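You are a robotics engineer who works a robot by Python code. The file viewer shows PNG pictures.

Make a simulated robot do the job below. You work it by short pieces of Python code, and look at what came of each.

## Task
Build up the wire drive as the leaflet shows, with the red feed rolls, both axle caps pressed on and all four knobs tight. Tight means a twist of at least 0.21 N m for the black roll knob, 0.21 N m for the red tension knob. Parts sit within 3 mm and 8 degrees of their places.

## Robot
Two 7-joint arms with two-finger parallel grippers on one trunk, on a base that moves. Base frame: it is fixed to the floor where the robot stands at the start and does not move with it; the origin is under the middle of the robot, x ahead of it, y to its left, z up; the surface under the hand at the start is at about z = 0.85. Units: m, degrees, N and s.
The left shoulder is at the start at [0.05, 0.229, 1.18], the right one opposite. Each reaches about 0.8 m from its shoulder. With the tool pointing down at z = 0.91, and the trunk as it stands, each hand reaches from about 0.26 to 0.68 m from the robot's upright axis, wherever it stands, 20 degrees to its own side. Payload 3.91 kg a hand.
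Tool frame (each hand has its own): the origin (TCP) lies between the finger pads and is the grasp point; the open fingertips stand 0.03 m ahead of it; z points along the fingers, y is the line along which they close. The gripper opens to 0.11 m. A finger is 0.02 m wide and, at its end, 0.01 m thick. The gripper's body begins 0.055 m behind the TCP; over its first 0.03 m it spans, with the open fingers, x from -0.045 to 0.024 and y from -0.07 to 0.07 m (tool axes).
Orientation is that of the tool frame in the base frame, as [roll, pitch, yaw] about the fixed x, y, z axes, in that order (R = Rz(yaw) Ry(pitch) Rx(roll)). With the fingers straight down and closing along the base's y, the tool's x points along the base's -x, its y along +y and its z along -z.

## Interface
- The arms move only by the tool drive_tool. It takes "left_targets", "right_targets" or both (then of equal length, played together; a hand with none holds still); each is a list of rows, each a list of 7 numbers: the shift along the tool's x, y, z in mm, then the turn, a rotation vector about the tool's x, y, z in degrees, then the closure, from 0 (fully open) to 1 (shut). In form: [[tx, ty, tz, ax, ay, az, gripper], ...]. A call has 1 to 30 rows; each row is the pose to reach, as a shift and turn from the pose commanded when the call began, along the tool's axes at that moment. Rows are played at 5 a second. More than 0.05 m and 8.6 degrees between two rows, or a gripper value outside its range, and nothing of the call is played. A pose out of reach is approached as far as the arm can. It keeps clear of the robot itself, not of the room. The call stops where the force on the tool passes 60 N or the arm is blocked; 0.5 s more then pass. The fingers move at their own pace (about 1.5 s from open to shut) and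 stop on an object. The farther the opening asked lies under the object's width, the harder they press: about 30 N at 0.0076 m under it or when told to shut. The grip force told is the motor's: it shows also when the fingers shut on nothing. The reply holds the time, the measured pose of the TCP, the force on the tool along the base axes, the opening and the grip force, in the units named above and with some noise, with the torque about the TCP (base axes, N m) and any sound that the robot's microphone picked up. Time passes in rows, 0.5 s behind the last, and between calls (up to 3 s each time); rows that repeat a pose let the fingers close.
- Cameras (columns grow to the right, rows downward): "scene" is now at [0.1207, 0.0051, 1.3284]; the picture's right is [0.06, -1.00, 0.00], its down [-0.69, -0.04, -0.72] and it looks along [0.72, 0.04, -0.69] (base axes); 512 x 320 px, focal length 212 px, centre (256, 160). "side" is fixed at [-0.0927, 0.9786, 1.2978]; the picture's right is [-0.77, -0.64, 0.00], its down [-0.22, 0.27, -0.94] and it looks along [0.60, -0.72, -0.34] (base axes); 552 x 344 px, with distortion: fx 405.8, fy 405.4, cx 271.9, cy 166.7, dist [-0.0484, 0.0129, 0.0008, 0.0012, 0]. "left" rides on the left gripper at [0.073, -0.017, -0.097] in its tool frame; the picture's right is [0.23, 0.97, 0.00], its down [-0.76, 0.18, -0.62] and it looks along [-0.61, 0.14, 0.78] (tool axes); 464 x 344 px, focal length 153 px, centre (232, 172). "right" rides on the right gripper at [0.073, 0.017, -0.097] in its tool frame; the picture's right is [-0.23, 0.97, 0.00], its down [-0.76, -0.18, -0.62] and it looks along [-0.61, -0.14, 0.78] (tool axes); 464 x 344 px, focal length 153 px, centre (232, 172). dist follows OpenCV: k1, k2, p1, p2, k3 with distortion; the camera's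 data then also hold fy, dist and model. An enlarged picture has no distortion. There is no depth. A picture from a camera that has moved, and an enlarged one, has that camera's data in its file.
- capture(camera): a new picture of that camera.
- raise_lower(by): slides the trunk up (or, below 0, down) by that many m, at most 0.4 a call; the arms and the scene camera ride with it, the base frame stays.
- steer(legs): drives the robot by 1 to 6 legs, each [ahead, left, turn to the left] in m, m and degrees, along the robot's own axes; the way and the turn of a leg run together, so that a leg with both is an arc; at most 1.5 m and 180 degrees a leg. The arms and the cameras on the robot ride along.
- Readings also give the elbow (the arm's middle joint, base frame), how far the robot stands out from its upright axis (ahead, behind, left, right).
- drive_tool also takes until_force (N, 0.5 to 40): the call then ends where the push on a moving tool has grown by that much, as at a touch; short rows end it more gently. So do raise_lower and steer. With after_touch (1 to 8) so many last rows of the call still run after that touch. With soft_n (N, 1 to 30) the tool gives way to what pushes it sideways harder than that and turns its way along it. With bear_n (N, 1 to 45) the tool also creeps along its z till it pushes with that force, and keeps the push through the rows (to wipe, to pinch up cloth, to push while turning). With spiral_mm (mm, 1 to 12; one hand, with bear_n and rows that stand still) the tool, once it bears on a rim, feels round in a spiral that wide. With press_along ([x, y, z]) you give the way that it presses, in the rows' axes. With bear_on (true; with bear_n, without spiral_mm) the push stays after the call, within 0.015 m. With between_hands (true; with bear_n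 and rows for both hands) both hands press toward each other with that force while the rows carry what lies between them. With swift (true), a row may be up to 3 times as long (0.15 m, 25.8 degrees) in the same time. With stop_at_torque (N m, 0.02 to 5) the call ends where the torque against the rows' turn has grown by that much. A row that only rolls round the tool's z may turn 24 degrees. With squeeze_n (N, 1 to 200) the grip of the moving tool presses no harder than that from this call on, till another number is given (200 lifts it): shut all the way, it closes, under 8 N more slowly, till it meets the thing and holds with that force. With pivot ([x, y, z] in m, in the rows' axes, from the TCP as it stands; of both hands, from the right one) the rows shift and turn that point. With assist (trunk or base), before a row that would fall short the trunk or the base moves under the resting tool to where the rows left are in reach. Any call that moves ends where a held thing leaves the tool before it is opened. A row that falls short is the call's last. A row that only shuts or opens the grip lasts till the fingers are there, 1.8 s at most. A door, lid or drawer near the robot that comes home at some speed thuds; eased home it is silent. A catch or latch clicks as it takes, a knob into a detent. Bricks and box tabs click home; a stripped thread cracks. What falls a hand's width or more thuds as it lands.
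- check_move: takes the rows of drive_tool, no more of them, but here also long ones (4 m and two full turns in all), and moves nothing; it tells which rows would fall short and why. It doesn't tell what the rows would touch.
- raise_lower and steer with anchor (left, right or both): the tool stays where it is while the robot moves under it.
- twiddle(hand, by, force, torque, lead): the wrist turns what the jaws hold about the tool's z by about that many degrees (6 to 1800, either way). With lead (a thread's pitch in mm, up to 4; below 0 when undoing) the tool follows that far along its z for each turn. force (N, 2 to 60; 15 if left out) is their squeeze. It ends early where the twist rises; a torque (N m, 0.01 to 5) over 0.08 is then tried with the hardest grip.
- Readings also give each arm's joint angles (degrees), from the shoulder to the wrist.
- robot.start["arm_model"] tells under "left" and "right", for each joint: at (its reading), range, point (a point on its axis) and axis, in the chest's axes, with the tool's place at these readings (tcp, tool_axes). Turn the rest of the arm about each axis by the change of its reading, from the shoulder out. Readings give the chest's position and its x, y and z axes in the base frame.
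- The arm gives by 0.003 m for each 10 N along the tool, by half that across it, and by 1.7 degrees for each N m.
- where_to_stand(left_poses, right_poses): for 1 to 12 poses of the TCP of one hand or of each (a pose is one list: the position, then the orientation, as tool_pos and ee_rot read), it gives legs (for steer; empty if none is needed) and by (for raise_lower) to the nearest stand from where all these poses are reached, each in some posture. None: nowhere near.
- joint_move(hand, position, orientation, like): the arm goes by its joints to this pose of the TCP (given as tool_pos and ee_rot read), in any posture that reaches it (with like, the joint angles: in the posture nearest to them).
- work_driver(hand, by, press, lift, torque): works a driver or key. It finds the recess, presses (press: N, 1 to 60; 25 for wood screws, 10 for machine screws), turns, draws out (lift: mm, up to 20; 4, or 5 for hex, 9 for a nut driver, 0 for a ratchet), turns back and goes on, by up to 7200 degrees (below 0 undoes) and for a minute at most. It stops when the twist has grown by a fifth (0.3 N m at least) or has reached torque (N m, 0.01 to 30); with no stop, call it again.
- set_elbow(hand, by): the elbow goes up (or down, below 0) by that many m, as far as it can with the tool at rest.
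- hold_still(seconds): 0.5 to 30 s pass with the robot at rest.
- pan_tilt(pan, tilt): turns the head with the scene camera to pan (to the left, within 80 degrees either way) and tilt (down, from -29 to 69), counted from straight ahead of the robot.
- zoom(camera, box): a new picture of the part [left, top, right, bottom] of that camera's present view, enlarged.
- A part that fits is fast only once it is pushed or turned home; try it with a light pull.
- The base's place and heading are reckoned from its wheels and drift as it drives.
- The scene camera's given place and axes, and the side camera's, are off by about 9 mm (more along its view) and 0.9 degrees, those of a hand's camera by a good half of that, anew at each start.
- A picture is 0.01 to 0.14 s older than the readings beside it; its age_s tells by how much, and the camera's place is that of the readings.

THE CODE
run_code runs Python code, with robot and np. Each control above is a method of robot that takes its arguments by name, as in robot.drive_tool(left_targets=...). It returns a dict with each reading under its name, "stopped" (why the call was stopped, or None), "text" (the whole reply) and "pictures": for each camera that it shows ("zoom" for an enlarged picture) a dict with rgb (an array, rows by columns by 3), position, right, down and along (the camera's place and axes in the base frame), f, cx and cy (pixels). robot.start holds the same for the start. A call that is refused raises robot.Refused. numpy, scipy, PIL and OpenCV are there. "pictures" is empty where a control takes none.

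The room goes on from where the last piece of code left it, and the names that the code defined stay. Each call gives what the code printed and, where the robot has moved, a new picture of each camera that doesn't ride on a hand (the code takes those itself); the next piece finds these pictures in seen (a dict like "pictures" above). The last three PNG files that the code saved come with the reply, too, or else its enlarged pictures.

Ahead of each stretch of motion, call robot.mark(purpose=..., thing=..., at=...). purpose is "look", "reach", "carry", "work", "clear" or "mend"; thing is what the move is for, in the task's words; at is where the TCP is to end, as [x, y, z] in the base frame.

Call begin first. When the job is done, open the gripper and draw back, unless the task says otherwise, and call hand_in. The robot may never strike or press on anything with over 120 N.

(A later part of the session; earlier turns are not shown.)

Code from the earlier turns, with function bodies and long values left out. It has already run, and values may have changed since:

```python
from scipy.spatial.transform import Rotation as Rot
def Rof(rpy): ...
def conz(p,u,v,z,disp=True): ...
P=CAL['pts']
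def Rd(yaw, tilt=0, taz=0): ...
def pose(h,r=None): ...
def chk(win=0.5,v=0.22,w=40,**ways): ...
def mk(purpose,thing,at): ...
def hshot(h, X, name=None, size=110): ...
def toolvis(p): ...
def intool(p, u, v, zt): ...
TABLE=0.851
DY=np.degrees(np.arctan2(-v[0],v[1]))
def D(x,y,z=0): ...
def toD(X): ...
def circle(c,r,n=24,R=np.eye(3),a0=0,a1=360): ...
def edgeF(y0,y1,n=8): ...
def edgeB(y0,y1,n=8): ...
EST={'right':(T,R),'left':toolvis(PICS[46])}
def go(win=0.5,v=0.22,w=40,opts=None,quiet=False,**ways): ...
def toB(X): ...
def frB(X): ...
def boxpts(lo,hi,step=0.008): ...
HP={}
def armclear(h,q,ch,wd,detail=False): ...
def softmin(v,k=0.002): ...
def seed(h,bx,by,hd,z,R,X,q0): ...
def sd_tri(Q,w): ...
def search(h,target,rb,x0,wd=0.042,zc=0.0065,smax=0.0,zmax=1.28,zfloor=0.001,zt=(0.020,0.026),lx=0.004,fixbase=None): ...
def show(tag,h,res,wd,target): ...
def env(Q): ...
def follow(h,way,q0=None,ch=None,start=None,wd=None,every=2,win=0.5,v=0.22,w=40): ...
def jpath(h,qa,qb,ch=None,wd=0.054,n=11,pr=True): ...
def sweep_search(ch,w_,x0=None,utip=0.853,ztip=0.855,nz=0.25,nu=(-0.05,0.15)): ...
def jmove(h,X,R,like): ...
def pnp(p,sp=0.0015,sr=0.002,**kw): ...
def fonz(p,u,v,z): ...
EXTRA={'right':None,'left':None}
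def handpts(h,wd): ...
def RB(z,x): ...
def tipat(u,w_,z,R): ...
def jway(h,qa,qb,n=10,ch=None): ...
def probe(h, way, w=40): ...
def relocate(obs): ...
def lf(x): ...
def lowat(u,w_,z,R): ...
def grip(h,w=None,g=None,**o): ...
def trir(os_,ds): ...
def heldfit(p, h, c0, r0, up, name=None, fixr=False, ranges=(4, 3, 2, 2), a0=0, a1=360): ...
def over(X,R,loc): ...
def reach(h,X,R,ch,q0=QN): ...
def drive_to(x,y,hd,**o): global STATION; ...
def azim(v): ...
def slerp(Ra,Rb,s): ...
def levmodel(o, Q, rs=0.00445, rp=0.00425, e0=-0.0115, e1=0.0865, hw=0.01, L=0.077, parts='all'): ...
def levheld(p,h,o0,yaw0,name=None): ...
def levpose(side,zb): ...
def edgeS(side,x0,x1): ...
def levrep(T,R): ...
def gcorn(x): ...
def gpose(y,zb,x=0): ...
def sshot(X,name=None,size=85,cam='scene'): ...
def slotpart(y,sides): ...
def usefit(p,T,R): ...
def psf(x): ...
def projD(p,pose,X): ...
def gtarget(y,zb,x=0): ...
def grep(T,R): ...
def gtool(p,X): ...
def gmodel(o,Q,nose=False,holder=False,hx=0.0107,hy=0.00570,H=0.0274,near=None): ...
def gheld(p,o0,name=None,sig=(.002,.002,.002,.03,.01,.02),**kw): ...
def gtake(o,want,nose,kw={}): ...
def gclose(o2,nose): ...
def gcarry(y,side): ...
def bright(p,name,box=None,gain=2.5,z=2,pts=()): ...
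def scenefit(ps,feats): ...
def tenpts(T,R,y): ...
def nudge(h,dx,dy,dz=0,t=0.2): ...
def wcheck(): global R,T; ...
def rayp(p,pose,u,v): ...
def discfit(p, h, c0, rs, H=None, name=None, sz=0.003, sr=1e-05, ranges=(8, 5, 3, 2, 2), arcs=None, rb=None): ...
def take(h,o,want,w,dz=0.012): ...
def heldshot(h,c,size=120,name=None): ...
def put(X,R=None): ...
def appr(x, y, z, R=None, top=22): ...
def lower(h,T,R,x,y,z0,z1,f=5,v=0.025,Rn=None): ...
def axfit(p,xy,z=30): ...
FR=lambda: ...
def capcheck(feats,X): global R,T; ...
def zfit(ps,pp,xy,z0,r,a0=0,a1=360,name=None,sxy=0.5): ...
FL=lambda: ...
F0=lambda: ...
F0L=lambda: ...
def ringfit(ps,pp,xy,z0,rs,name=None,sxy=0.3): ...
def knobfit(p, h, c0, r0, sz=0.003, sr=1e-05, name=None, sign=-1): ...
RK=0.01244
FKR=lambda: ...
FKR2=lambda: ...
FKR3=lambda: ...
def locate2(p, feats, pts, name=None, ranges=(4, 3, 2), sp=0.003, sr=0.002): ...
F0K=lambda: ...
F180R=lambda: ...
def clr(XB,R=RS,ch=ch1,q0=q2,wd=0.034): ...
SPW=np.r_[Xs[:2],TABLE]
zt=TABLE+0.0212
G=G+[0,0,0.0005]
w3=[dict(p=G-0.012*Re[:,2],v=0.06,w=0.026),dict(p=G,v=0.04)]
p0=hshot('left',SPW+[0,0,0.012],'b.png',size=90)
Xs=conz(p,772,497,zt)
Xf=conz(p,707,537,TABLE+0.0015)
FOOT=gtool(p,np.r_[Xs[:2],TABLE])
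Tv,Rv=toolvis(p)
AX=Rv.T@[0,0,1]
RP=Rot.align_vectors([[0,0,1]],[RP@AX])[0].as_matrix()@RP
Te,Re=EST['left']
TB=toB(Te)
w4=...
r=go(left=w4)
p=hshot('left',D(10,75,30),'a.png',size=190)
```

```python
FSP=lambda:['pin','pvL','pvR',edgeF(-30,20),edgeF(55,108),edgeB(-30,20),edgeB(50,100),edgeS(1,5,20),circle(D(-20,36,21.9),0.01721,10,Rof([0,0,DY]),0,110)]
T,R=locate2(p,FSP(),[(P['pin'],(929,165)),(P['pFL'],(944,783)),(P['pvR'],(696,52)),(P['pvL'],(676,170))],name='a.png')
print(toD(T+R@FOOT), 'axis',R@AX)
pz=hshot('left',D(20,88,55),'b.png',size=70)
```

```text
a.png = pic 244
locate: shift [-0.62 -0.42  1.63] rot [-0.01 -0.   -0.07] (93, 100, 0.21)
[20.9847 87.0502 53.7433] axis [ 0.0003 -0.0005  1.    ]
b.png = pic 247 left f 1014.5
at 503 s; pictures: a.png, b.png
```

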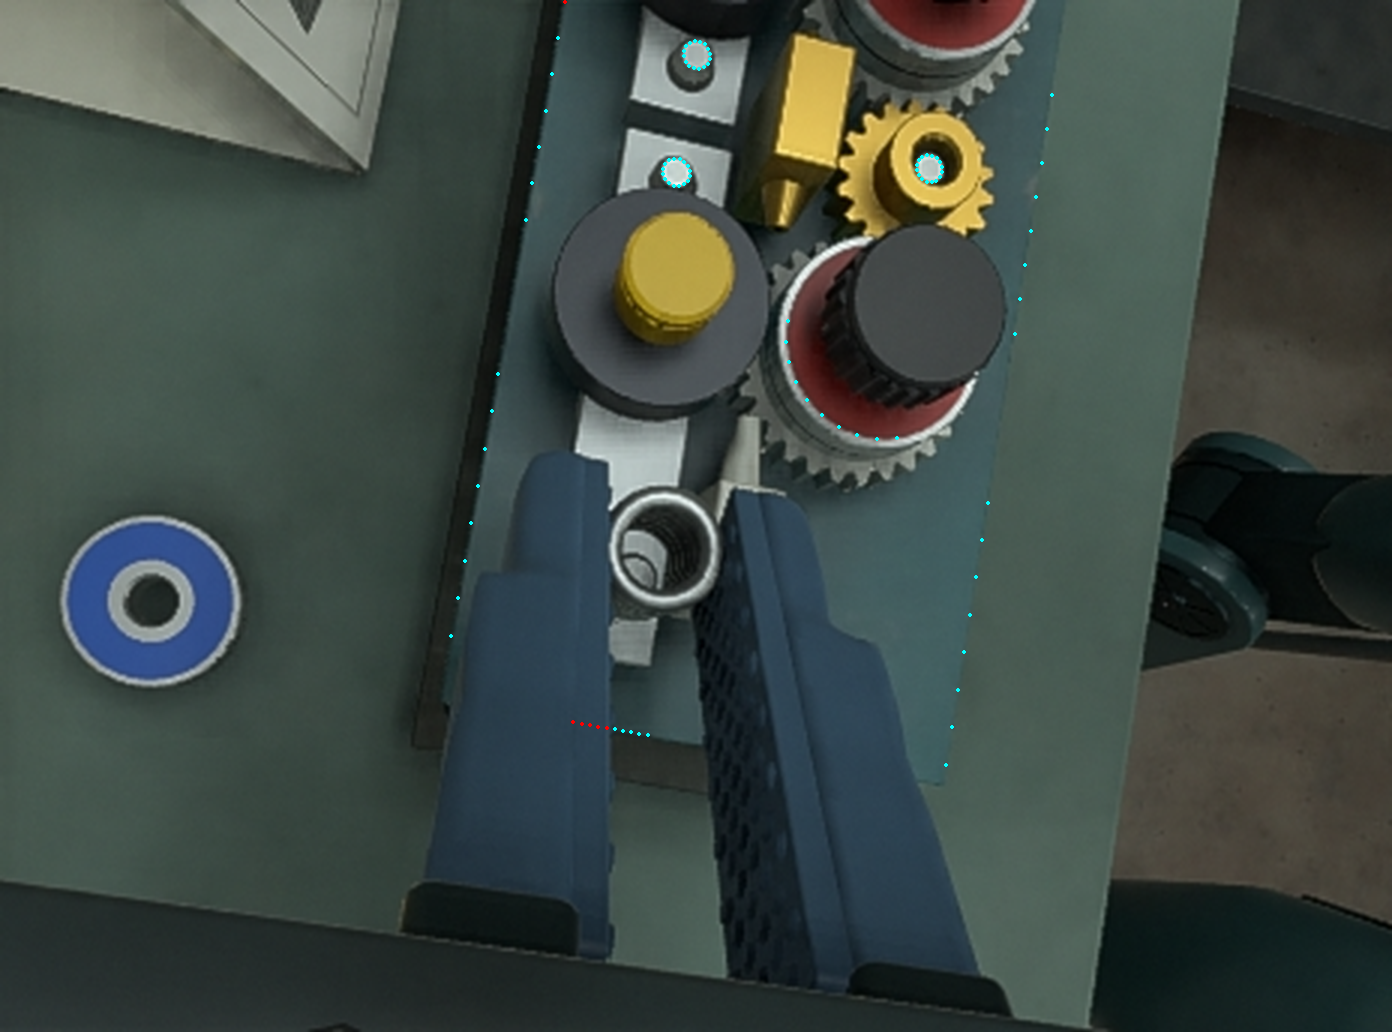

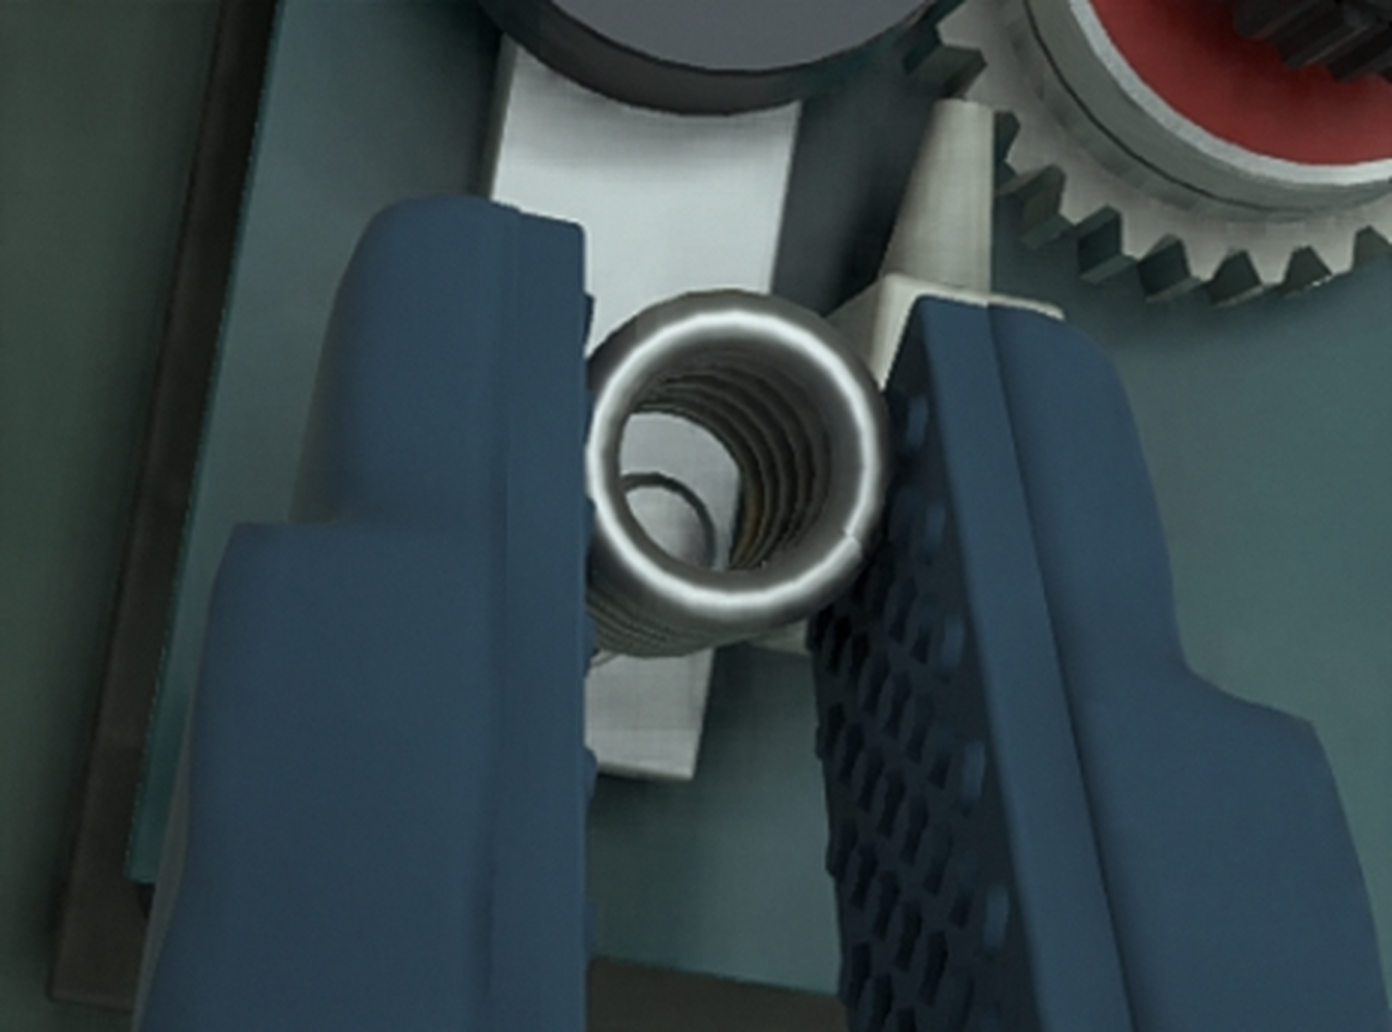

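```python
r=lower('left',T,R,20.1,87.4,49,23,f=4)
p=hshot('left',D(10,75,30),'a.png',size=190)
s2=sshot(D(20,88,35),'c.png',size=60,cam='side')
```

```text
left reading - command [-0.1 -0.1 -1.9] 
t 505.0 stopped: None
  left [546.7  -1.4 967.7] [179.9 -40.  -87.4] F [0.2, 0.1, 0.1] M [0.04, 0.01, -0.01] w 0.0143 gf 30.2 q [58.9, 75.4, -88.6, 122.8, -99.2, 31.8, -20.3] elb [0.4634, 0.3784, 1.2186]
  * left joints allow a turn about the tool's z of : [150.0, -190.0]
  * stops so far : 1
a.png = pic 248 left f 373.7
c.png = pic 249 side f 3724.6
at 505 s; pictures: scene, side, a.png, c.png
```

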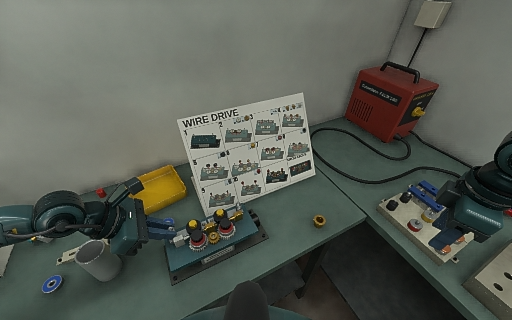

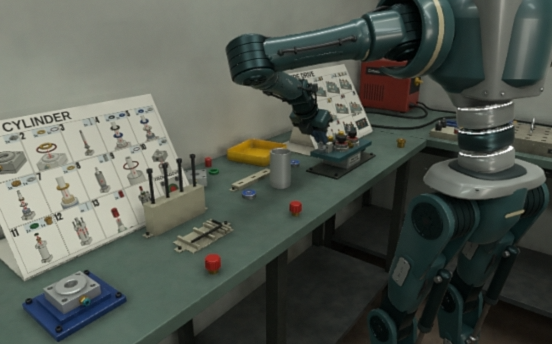

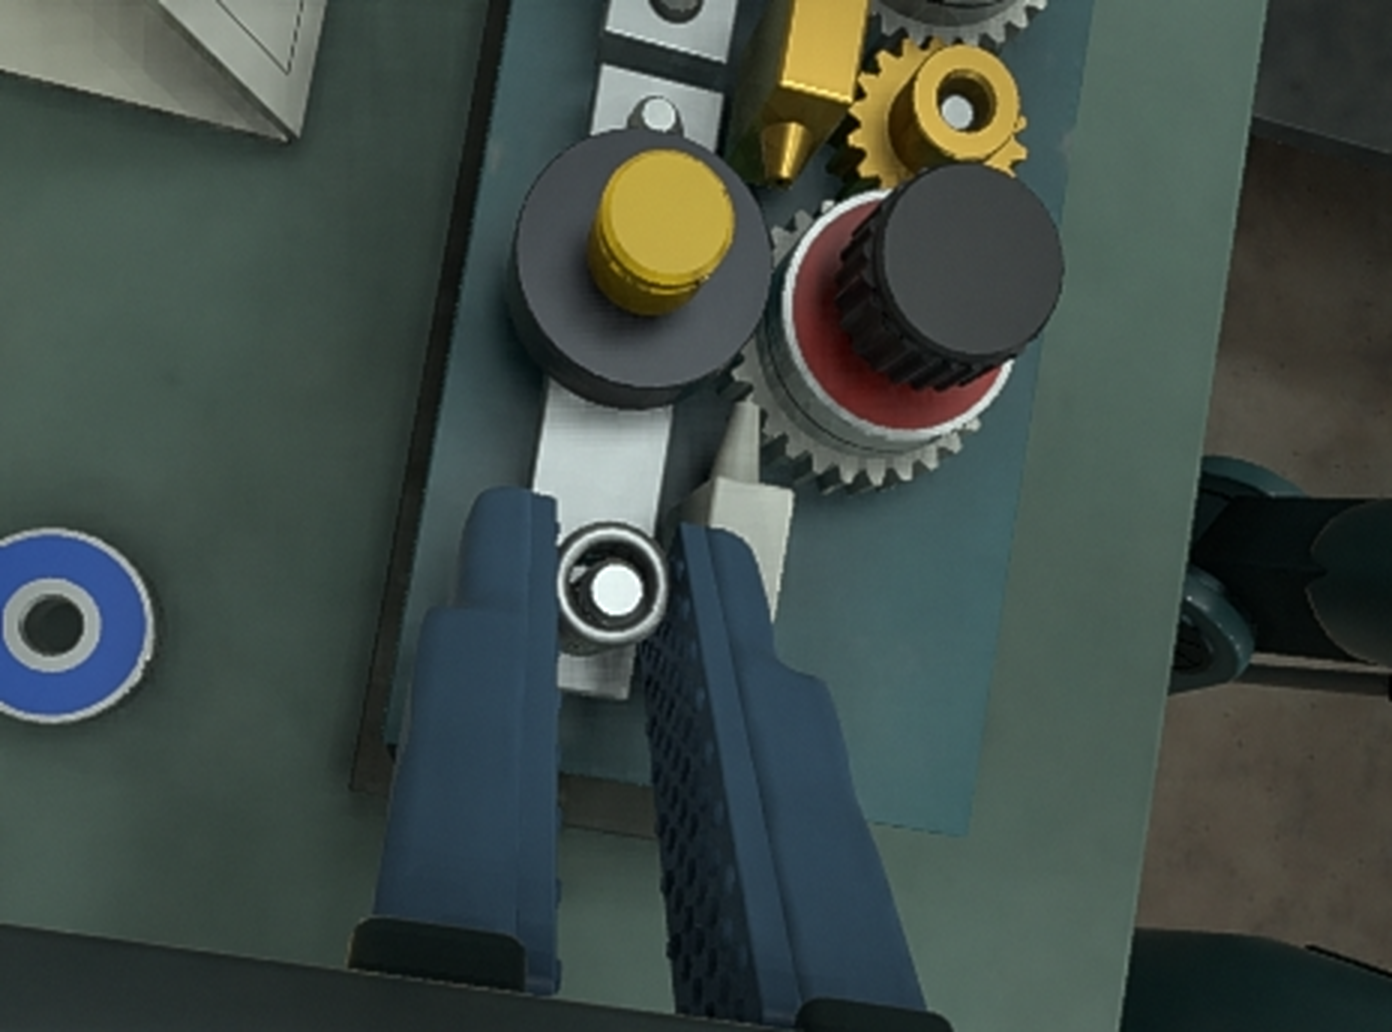

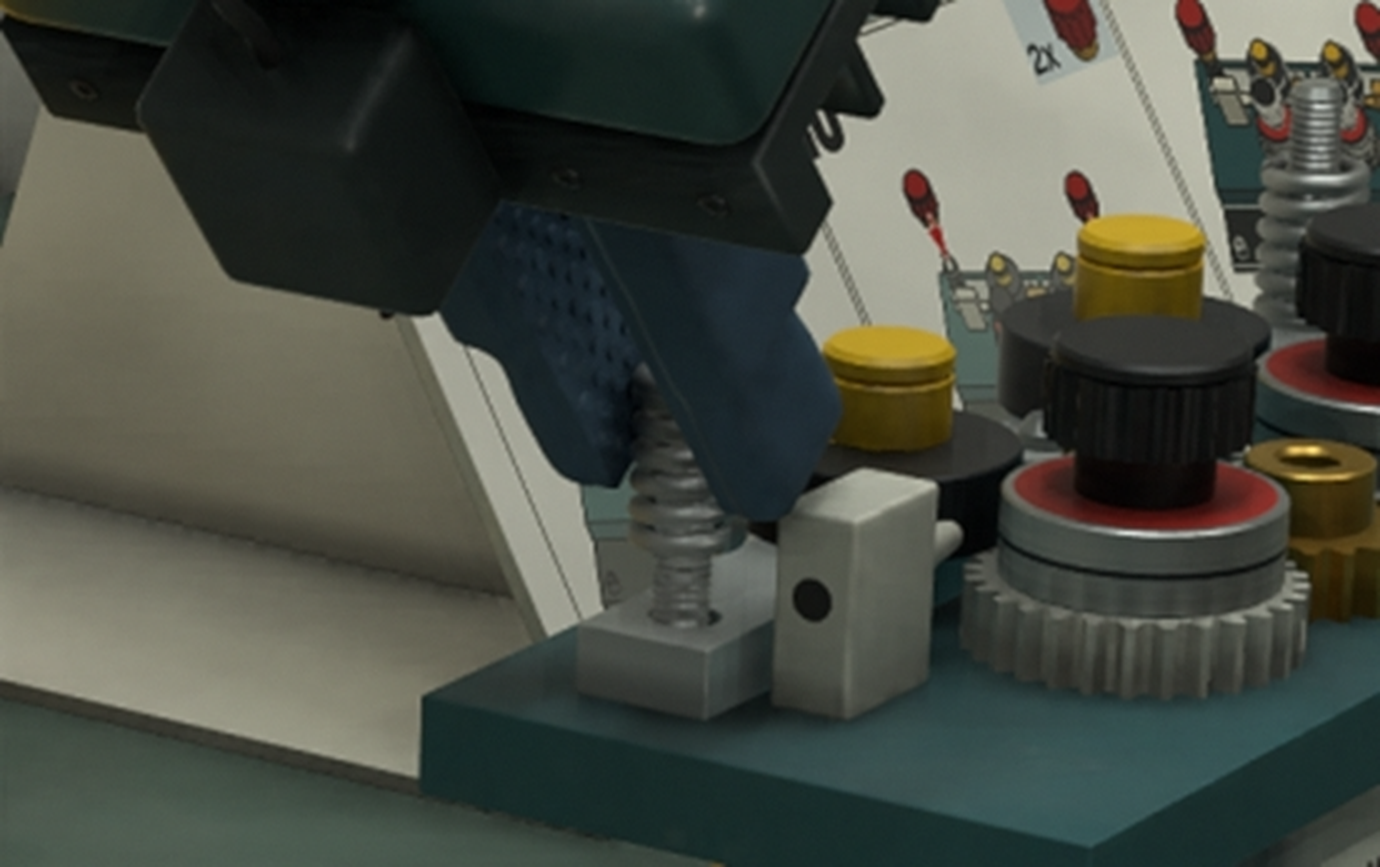

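```python
mk('clear','spring',EST['left'][0]+[0,0.02,0.04])
r=grip('left',w=0.026)
print({k:r[k] for k in r if 'sound' in k or 'hear' in k or 'micro' in k})
s2=sshot(D(20,88,35),'c.png',size=60,cam='side')
X=P['rk2']; Te,Re=EST['left']; Rk=Rd(-70)
w5=[dict(p=Te+[0,0.015,0.035],v=0.1),dict(p=np.array([0.50,0.09,1.02]),R=Rd(-82,25,-82),w=0.046),dict(p=np.array([0.44,0.24,0.985]),R=Rk),dict(p=X+[0.001,-0.002,0.018+0.024],v=0.12)]
q5,_=follow('left',w5,every=2)
chk(left=w5)
```

```text
left width 0.0254 force 0.2 F [0.1, 0.4, -0.8] t 505.6 None
{}
c.png = pic 250 side f 3724.6
2 [547. -17. 984.] [ 60.  78. -87. 125. -96.  34. -22.] err 0.0 elb [ 467.  378. 1227.] restH -0.9 zmin 0.9543
4 [ 529.   24. 1011.] [ 62.  86. -85. 133. -97.  42. -17.] err 0.0 elb [ 437.  405. 1252.] restH 44.0 zmin 0.9801
6 [ 492.  102. 1012.] [  62.   99.  -85.  142. -102.   53.  -10.] err 0.0 elb [ 384.  433. 1284.] restH 38.3 zmin 0.9805
8 [463. 183. 994.] [  53.  109.  -84.  143. -104.   57.  -11.] err 8.1 elb [ 345.  443. 1319.] restH 52.0 zmin 0.9596
10 [446. 233. 963.] [  46.  112.  -90.  143. -116.   53.   -6.] err 0.0 elb [ 335.  442. 1338.] restH 101.6 zmin 0.9332
12 [440. 251. 927.] [  44.  110.  -96.  138. -123.   47.   -4.] err 0.0 elb [ 346.  441. 1331.] restH 88.1 zmin 0.8972
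14 [439. 253. 923.] [  43.  110.  -97.  138. -124.   46.   -4.] err 0.0 elb [ 348.  441. 1330.] restH 86.4 zmin 0.8933
14 rows: left hand would fall short: row 8, 9 (row 8: joint 4 at its end (1 is at the shoulder); short by 0.035 m and 6.0 degrees; another posture of the arm reaches the last pose; with assist the robot looks for a place from which the rows are in reach)
at 506 s; pictures: scene, side, c.png
```

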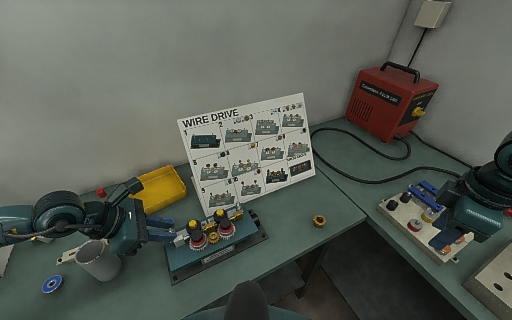

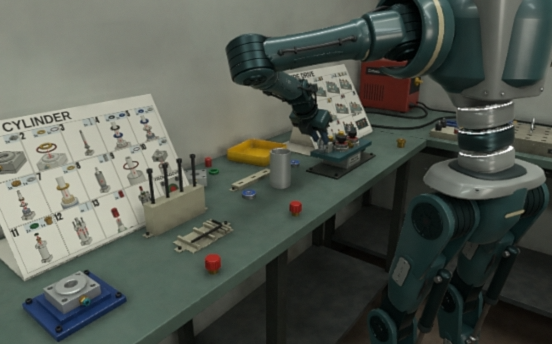

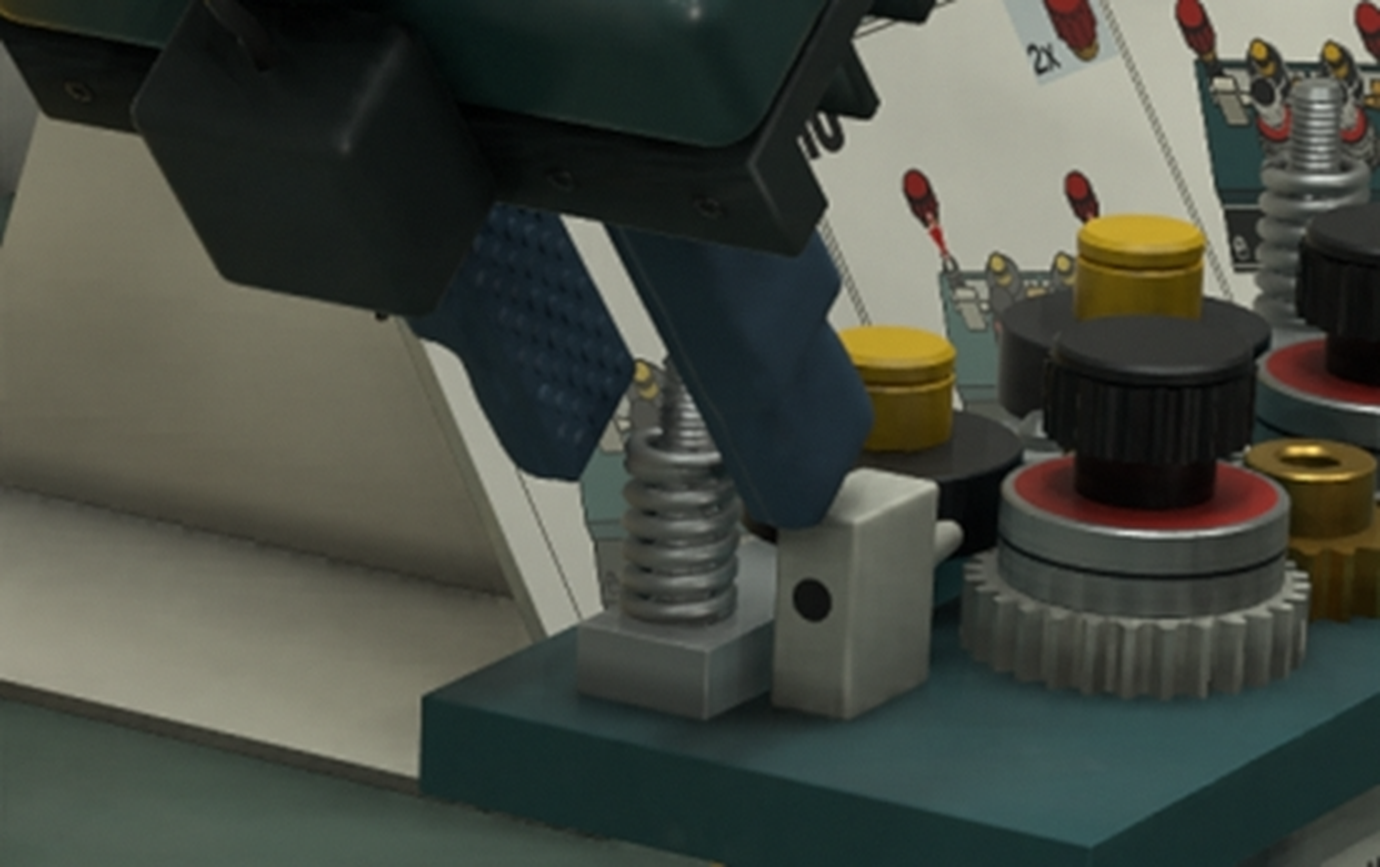

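```python
Rk=Rd(-50)
w5=[dict(p=Te+[0,0.012,0.035],v=0.1),dict(p=np.array([0.505,0.10,1.01]),R=Rd(-80,33,-85),w=0.044),dict(p=np.array([0.48,0.21,0.975]),R=Rd(-65,18,-85)),dict(p=np.array([0.44,0.262,0.94]),R=Rk),dict(p=X+[0.001,-0.002,0.018+0.024],v=0.08)]
q5,_=follow('left',w5,every=1)
chk(left=w5)
```

```text
1 [546. -22. 972.] [ 59.  76. -88. 123. -99.  33. -20.] err 0.0 elb [ 473.  372. 1221.] restH -8.3 zmin 0.9426
2 [547. -18. 984.] [ 60.  77. -87. 125. -97.  34. -21.] err 0.0 elb [ 468.  378. 1227.] restH -0.5 zmin 0.9547
3 [ 544.   -5. 1000.] [ 61.  81. -86. 127. -94.  36. -22.] err 0.0 elb [ 457.  389. 1237.] restH 18.0 zmin 0.9698
4 [ 531.   26. 1007.] [ 61.  88. -86. 131. -93.  37. -22.] err 0.0 elb [ 432.  408. 1254.] restH 42.5 zmin 0.9761
5 [ 515.   66. 1008.] [ 60.  96. -87. 135. -92.  38. -23.] err 0.0 elb [ 398.  427. 1276.] restH 46.7 zmin 0.9758
6 [ 504.  107. 1001.] [ 58. 103. -88. 137. -91.  39. -23.] err 0.0 elb [ 369.  439. 1295.] restH 22.3 zmin 0.9677
7 [496. 148. 988.] [ 56. 107. -89. 137. -92.  41. -21.] err 0.0 elb [ 348.  444. 1311.] restH 21.7 zmin 0.954
8 [487. 184. 976.] [ 54. 111. -90. 136. -95.  42. -17.] err 0.0 elb [ 335.  445. 1323.] restH 35.2 zmin 0.9409
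9 [475. 208. 963.] [  52.  112.  -92.  137. -103.   44.   -8.] err 0.0 elb [ 331.  445. 1327.] restH 65.3 zmin 0.9295
10 [463. 227. 951.] [  51.  111.  -95.  138. -112.   48.    3.] err 0.0 elb [ 333.  445. 1327.] restH 93.2 zmin 0.9192
11 [451. 242. 939.] [  49.  111.  -97.  139. -118.   49.   11.] err 0.0 elb [ 338.  444. 1327.] restH 90.1 zmin 0.9088
12 [443. 250. 929.] [  48.  110.  -99.  138. -122.   48.   14.] err 0.0 elb [ 341.  443. 1325.] restH 86.2 zmin 0.8985
13 [439. 253. 924.] [  47.  110. -100.  138. -124.   47.   15.] err 0.0 elb [ 342.  443. 1325.] restH 85.5 zmin 0.8937
14 [439. 253. 923.] [  47.  110. -100.  138. -124.   47.   15.] err 0.0 elb [ 342.  443. 1325.] restH 85.5 zmin 0.8933
14 rows: every row is in reach
at 506 s; pictures: scene, side
```

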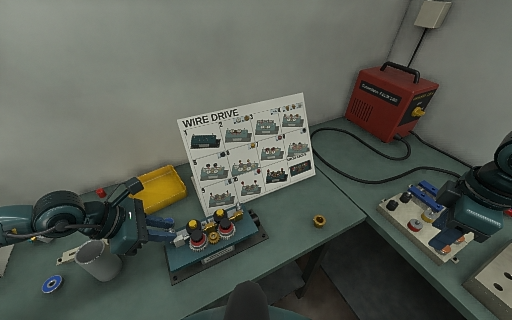

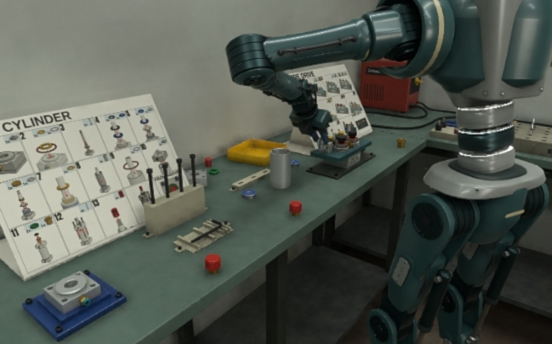

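```python
mk('reach','red tension knob',X+[0,0,0.018])
r=go(left=w5)
p=hshot('left',P['rk2'],'a.png',size=90)
s=sshot(D(0,0,20),'b.png',size=110)
```

```text
left reading - command [-1.5  0.1 -2.8] 
t 508.5 stopped: None
  left [427.3 270.3 920.5] [-179.6   -0.1  -49.8] F [-0.4, -0.4, -0.3] M [0.02, 0.0, 0.01] w 0.044 gf 0.1 q [52.6, 109.7, -105.4, 137.5, -125.1, 48.1, 15.1] elb [0.3258, 0.4492, 1.3216]
  * left joints allow a turn about the tool's z of : [250.0, -190.0]
  * stops so far : 1
a.png = pic 251 left f 789.1
b.png = pic 252 scene f 985.2
at 509 s; pictures: scene, side, a.png, b.png
```

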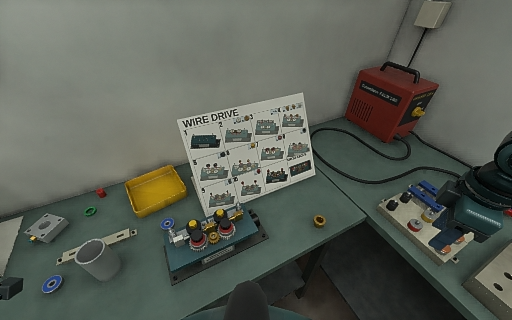

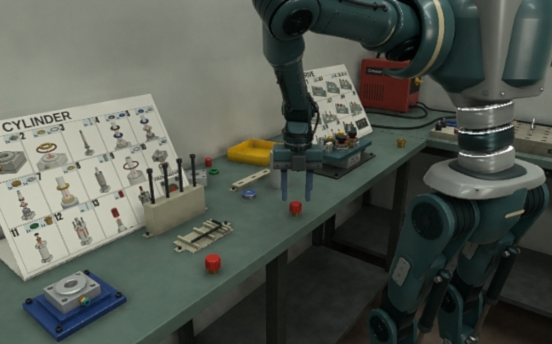

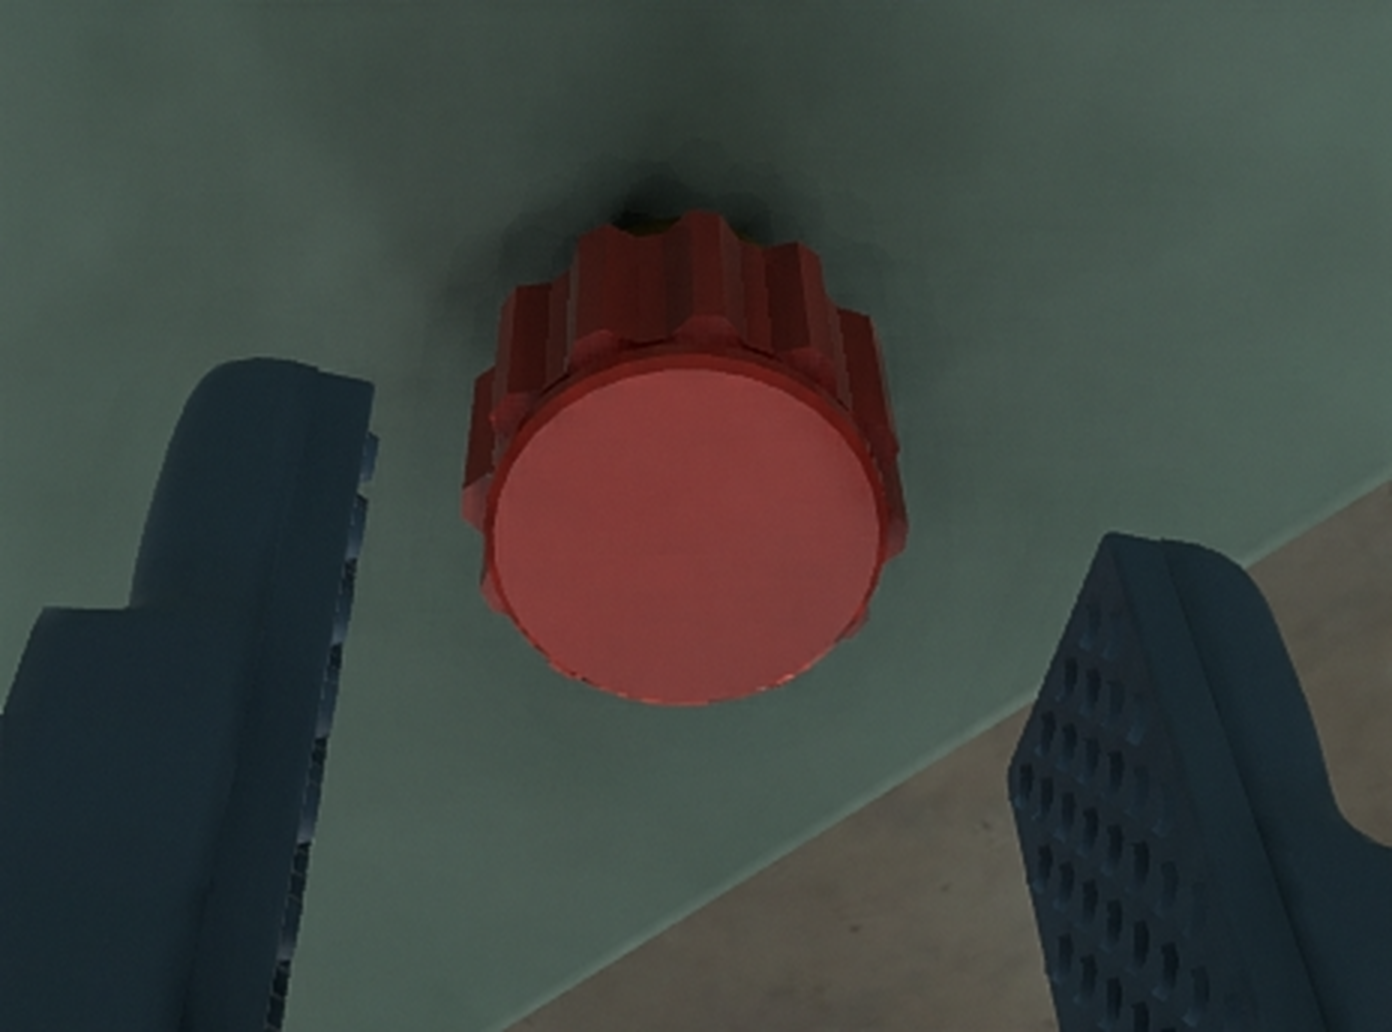

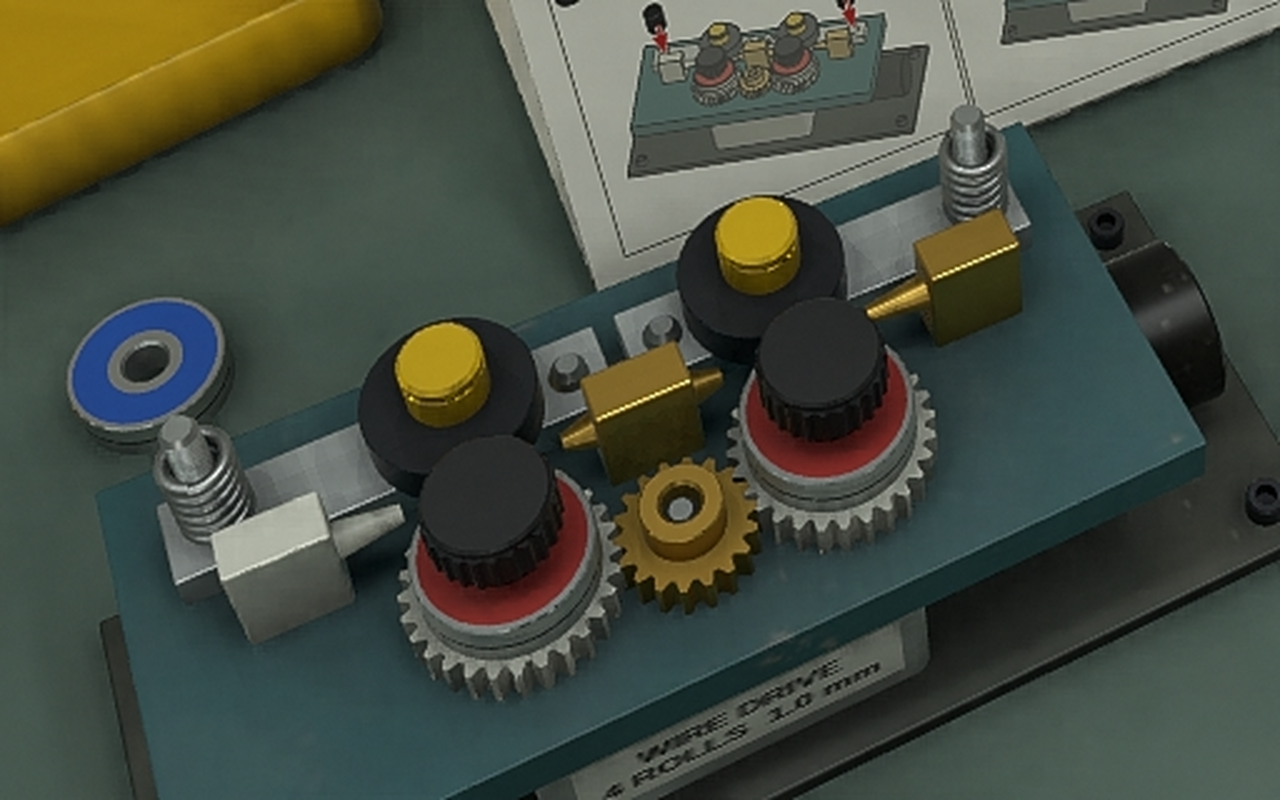

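```python
for zz in (0.038,0.040,0.042):
    knobfit(p,'left',intool(p,687,535,zz),0.0125,sz=1e-5,sr=0.002)
xl=knobfit(p,'left',intool(p,687,535,0.040),RK,name='a.png')
print(toolvis(p)[0])
```

```text
knob [-1.9  -0.87 38.   12.7 ] 48 0.26
knob [-3.08 -0.54 40.   12.89] 48 0.28
knob [-4.26 -0.22 42.   13.08] 48 0.26
knob [-0.31 -1.31 35.3  12.44] 48 0.25
[0.4267 0.2719 0.9192]
at 509 s; pictures: a.png
```

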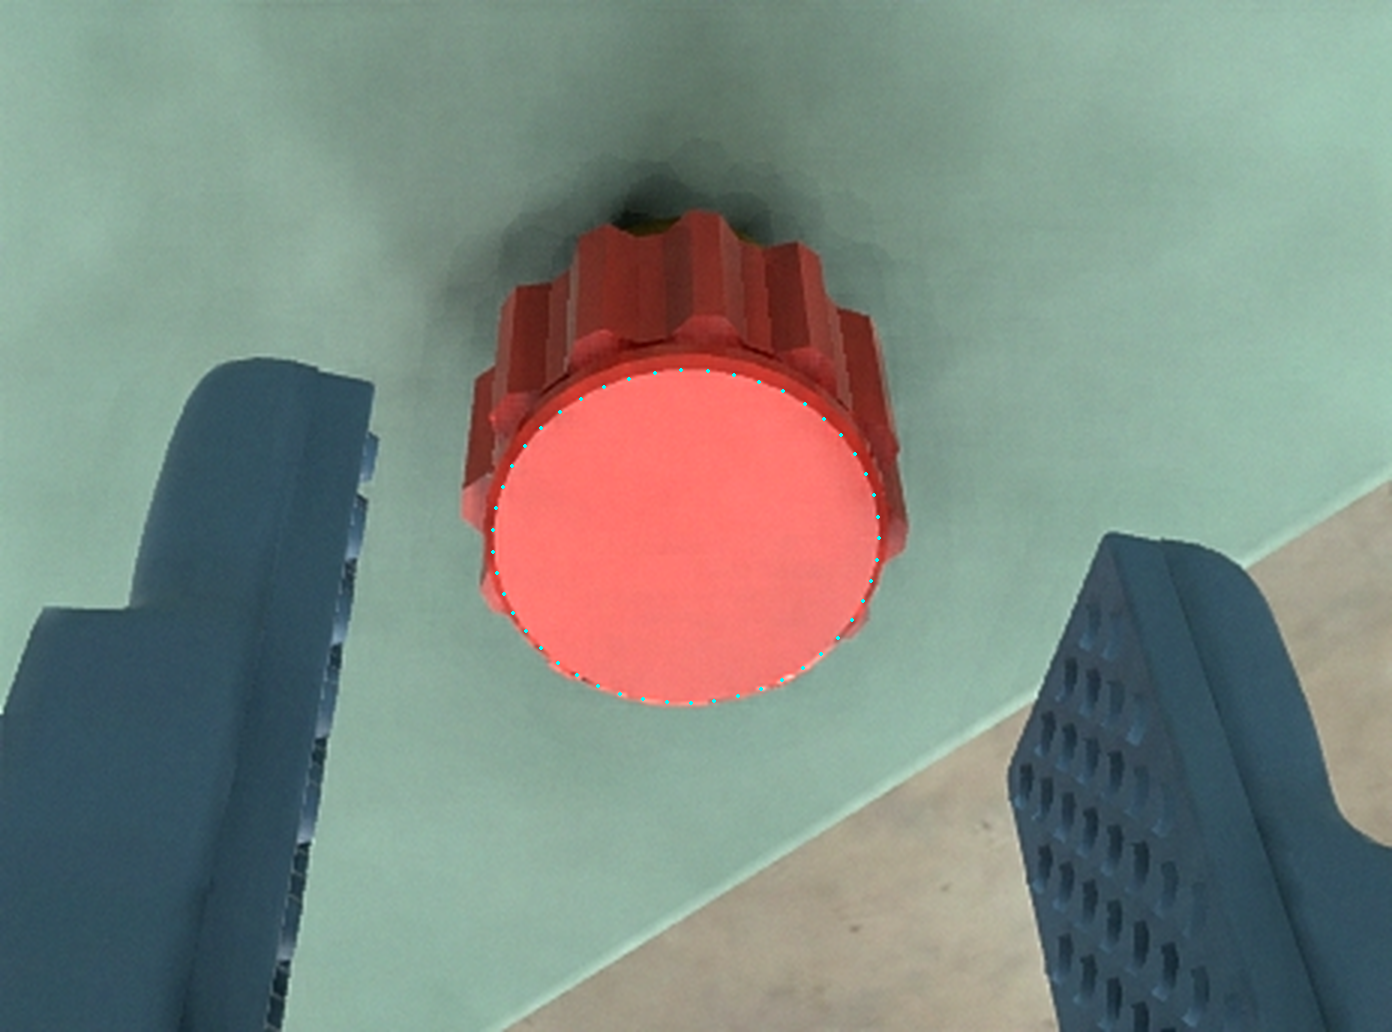

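```python
r=take('left',np.array([-0.0021,-0.0007,0.039]),np.array([0,0,0.018]),0.040)
p=heldshot('left',[0,0,0.02],90)
RR_=0.0128
xl=knobfit(p,'left',[0,0,0.018],RR_,name='a.png')
for zz in (0.016,0.018,0.020):
    knobfit(p,'left',xl[:3]+(zz-xl[2])*np.array([-0.63,0.15,1]),0.0128,sz=1e-5,sr=0.002)
print(toolvis(p)[0],pose('left')[0])
```

```text
left width 0.0286 force 29.9 F [0.4, -0.1, 0.6] t 510.4 None
knob [-0.16 -0.   18.48 12.8 ] 48 0.29
knob [ 1.53 -0.49 16.   12.51] 48 0.3
knob [ 0.16 -0.09 18.   12.75] 48 0.32
knob [-1.19  0.3  20.   12.97] 48 0.33
[0.4288 0.2744 0.8992] [0.4286 0.2729 0.8994]
at 510 s; pictures: scene, side, a.png
```

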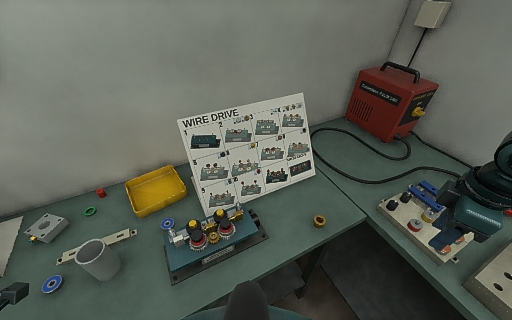

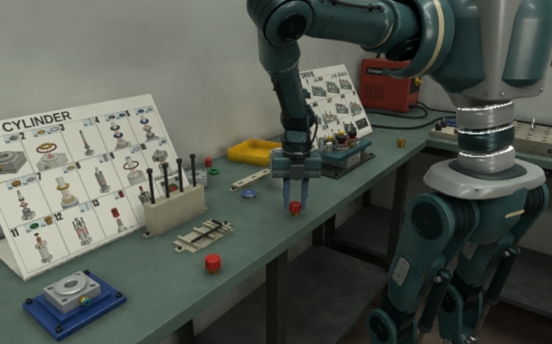

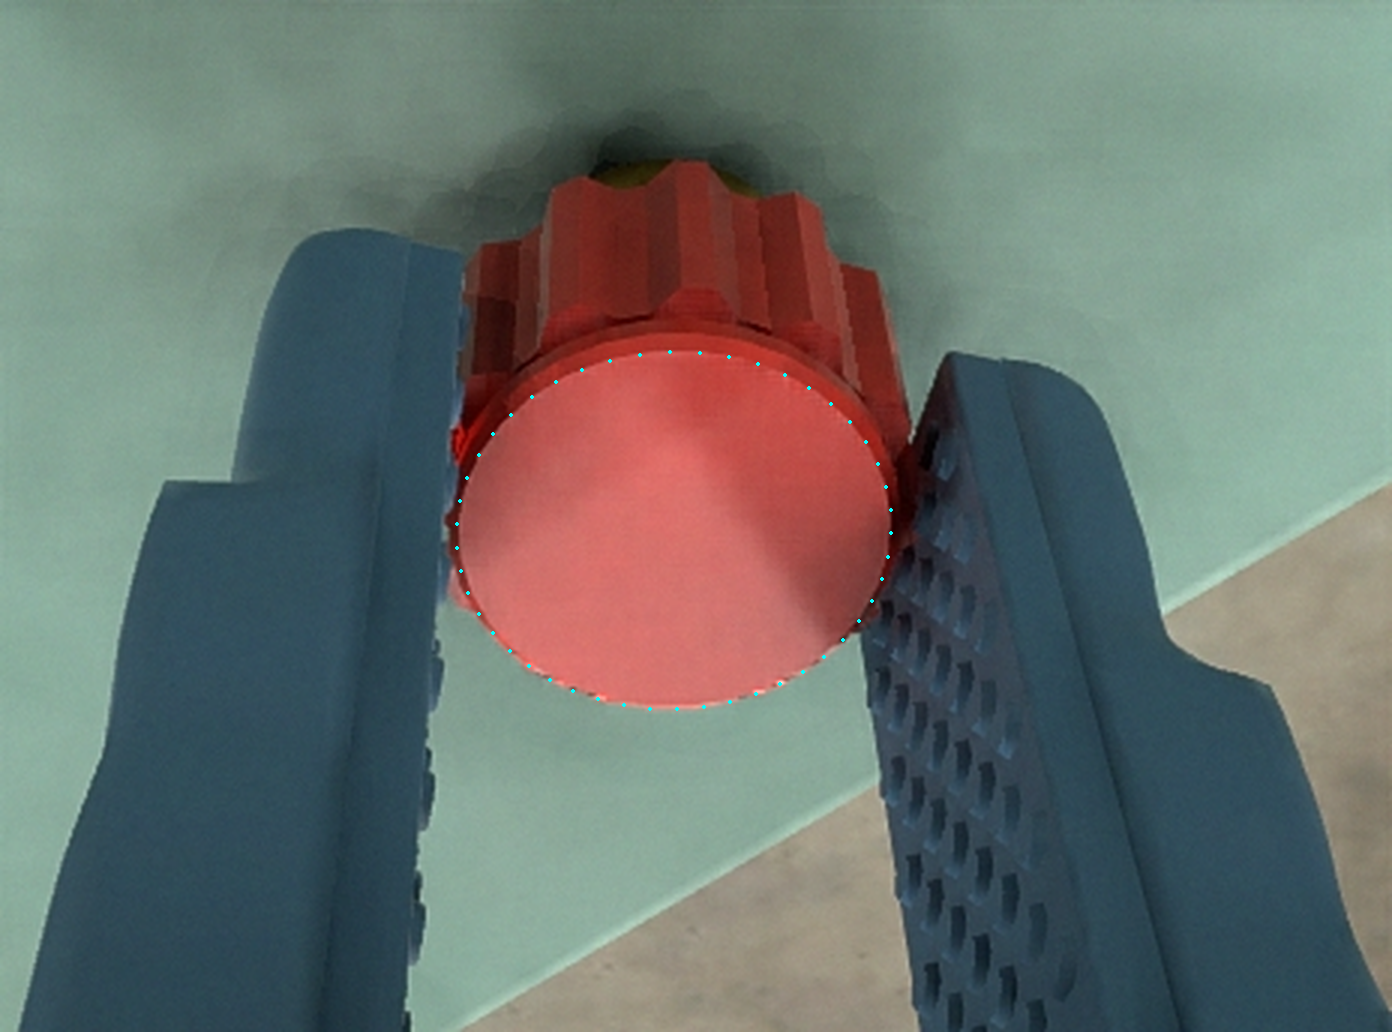

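```python
FOOT=np.array([-0.0001,0,0.0487])
Te,Re=EST['left']; Rk2=Rd(-25)
w6=[dict(p=Te+[0.003,0,0.025],v=0.12),dict(p=np.array([0.495,0.255,0.975])),dict(p=np.array([0.522,0.17,1.025])),dict(p=np.array([0.535,-0.08,1.035]),R=Rk2)]+appr(20,-88,50,Rk2,top=20)
a=np.linspace(0,2*np.pi,12,endpoint=False); EXTRA['left']=np.vstack([np.c_[.015*np.cos(a),.015*np.sin(a),0*a+.037],np.c_[.009*np.cos(a),.009*np.sin(a),0*a+.0487]]); HP.clear()
q6,_=follow('left',w6,every=1,wd=0.029)
chk(left=w6)
```

```text
1 [439. 255. 905.] [  52.  107. -107.  135. -127.   47.   16.] err 0.0 elb [ 347.  444. 1310.] restH 75.6 zmin 0.8567
2 [444. 254. 921.] [  52.  109. -104.  137. -123.   49.   13.] err 0.0 elb [ 339.  445. 1317.] restH 81.3 zmin 0.8722
3 [466. 247. 945.] [  55.  110.  -98.  137. -114.   54.    9.] err 0.0 elb [ 335.  446. 1318.] restH 89.2 zmin 0.8967
4 [495. 232. 970.] [  58.  108.  -91.  135. -107.   61.    6.] err 0.0 elb [ 344.  445. 1309.] restH 78.0 zmin 0.9216
5 [513. 203. 993.] [  61.  103.  -86.  135. -103.   69.   10.] err 0.0 elb [ 365.  440. 1295.] restH 44.6 zmin 0.9444
6 [ 523.  166. 1013.] [  63.   96.  -80.  135. -100.   76.   16.] err 0.0 elb [ 396.  428. 1279.] restH 24.0 zmin 0.9647
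7 [ 528.  126. 1025.] [ 64.  88. -77. 135. -99.  82.  25.] err 0.0 elb [ 433.  408. 1259.] restH 28.3 zmin 0.9761
8 [ 529.   82. 1028.] [  67.   78.  -77.  133. -100.   86.   37.] err 0.0 elb [ 472.  376. 1241.] restH 33.5 zmin 0.979
9 [ 530.   38. 1029.] [  70.   68.  -78.  130. -100.   89.   48.] err 0.0 elb [ 505.  338. 1226.] restH 59.8 zmin 0.9807
10 [ 530.   -6. 1031.] [  72.   59.  -79.  126. -101.   92.   57.] err 0.0 elb [ 532.  295. 1216.] restH 28.8 zmin 0.9825
11 [ 531.  -50. 1033.] [  73.   50.  -80.  121. -101.   93.   65.] err 0.0 elb [ 551.  250. 1210.] restH 24.7 zmin 0.9842
12 [ 532.  -93. 1034.] [  74.   41.  -80.  115. -101.   94.   71.] err 0.0 elb [ 562.  206. 1206.] restH 25.9 zmin 0.9855
13 [ 535. -134. 1034.] [  75.   33.  -81.  107. -101.   95.   72.] err 0.0 elb [ 567.  164. 1204.] restH 25.5 zmin 0.9851
14 [ 539. -174. 1032.] [  78.   26.  -83.   99. -101.   93.   72.] err 0.0 elb [ 567.  126. 1210.] restH 24.1 zmin 0.9837
15 [ 543. -203. 1027.] [  78.   21.  -84.   92. -101.   92.   70.] err 0.0 elb [ 564.   97. 1208.] restH 18.4 zmin 0.978
16 [ 545. -213. 1017.] [  78.   19.  -85.   90. -101.   91.   70.] err 0.0 elb [ 562.   88. 1208.] restH 8.4 zmin 0.968
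17 [ 545. -214. 1012.] [  78.   19.  -86.   89. -101.   90.   70.] err 0.0 elb [ 562.   87. 1208.] restH 3.5 zmin 0.9631
18 [ 545. -214. 1011.] [  78.   19.  -86.   89. -102.   90.   70.] err 0.0 elb [ 562.   86. 1207.] restH 3.0 zmin 0.9626
18 rows: every row is in reach
at 510 s; pictures: scene, side
```

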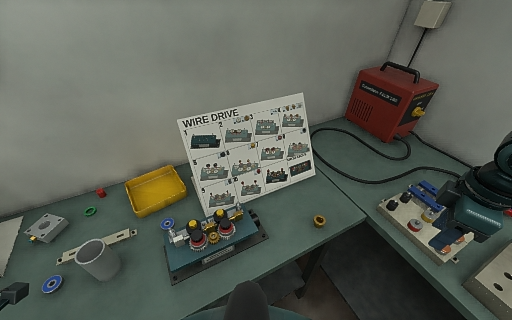

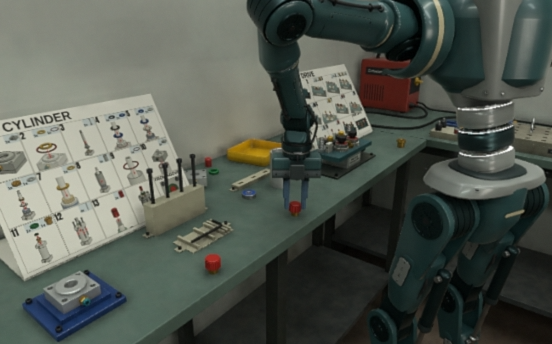

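```python
mk('carry','red tension knob',put(D(20,-88,38),Rk2))
r=go(left=w6)
p=hshot('left',D(15,-80,30),'a.png',size=190)
s=sshot(D(20,-88,45),'b.png',size=85)
s2=sshot(D(20,-88,45),'c.png',size=60,cam='side')
```

```text
left reading - command [-1.1 -1.2 -4.2] 
t 514.2 stopped: None
  left [ 552.5 -192.9 1007.1] [179.9   0.  -25.2] F [0.2, -0.3, -0.6] M [0.0, 0.0, -0.03] w 0.0285 gf 30.3 q [72.9, 18.5, -80.2, 88.7, -106.3, 93.7, 68.2] elb [0.5546, 0.0955, 1.1829]
  * left joints allow a turn about the tool's z of : [240.0, -110.0]
  * stops so far : 1
a.png = pic 254 left f 373.8
b.png = pic 255 scene f 1276.0
c.png = pic 256 side f 3714.0
at 514 s; pictures: scene, side, a.png, b.png, c.png
```

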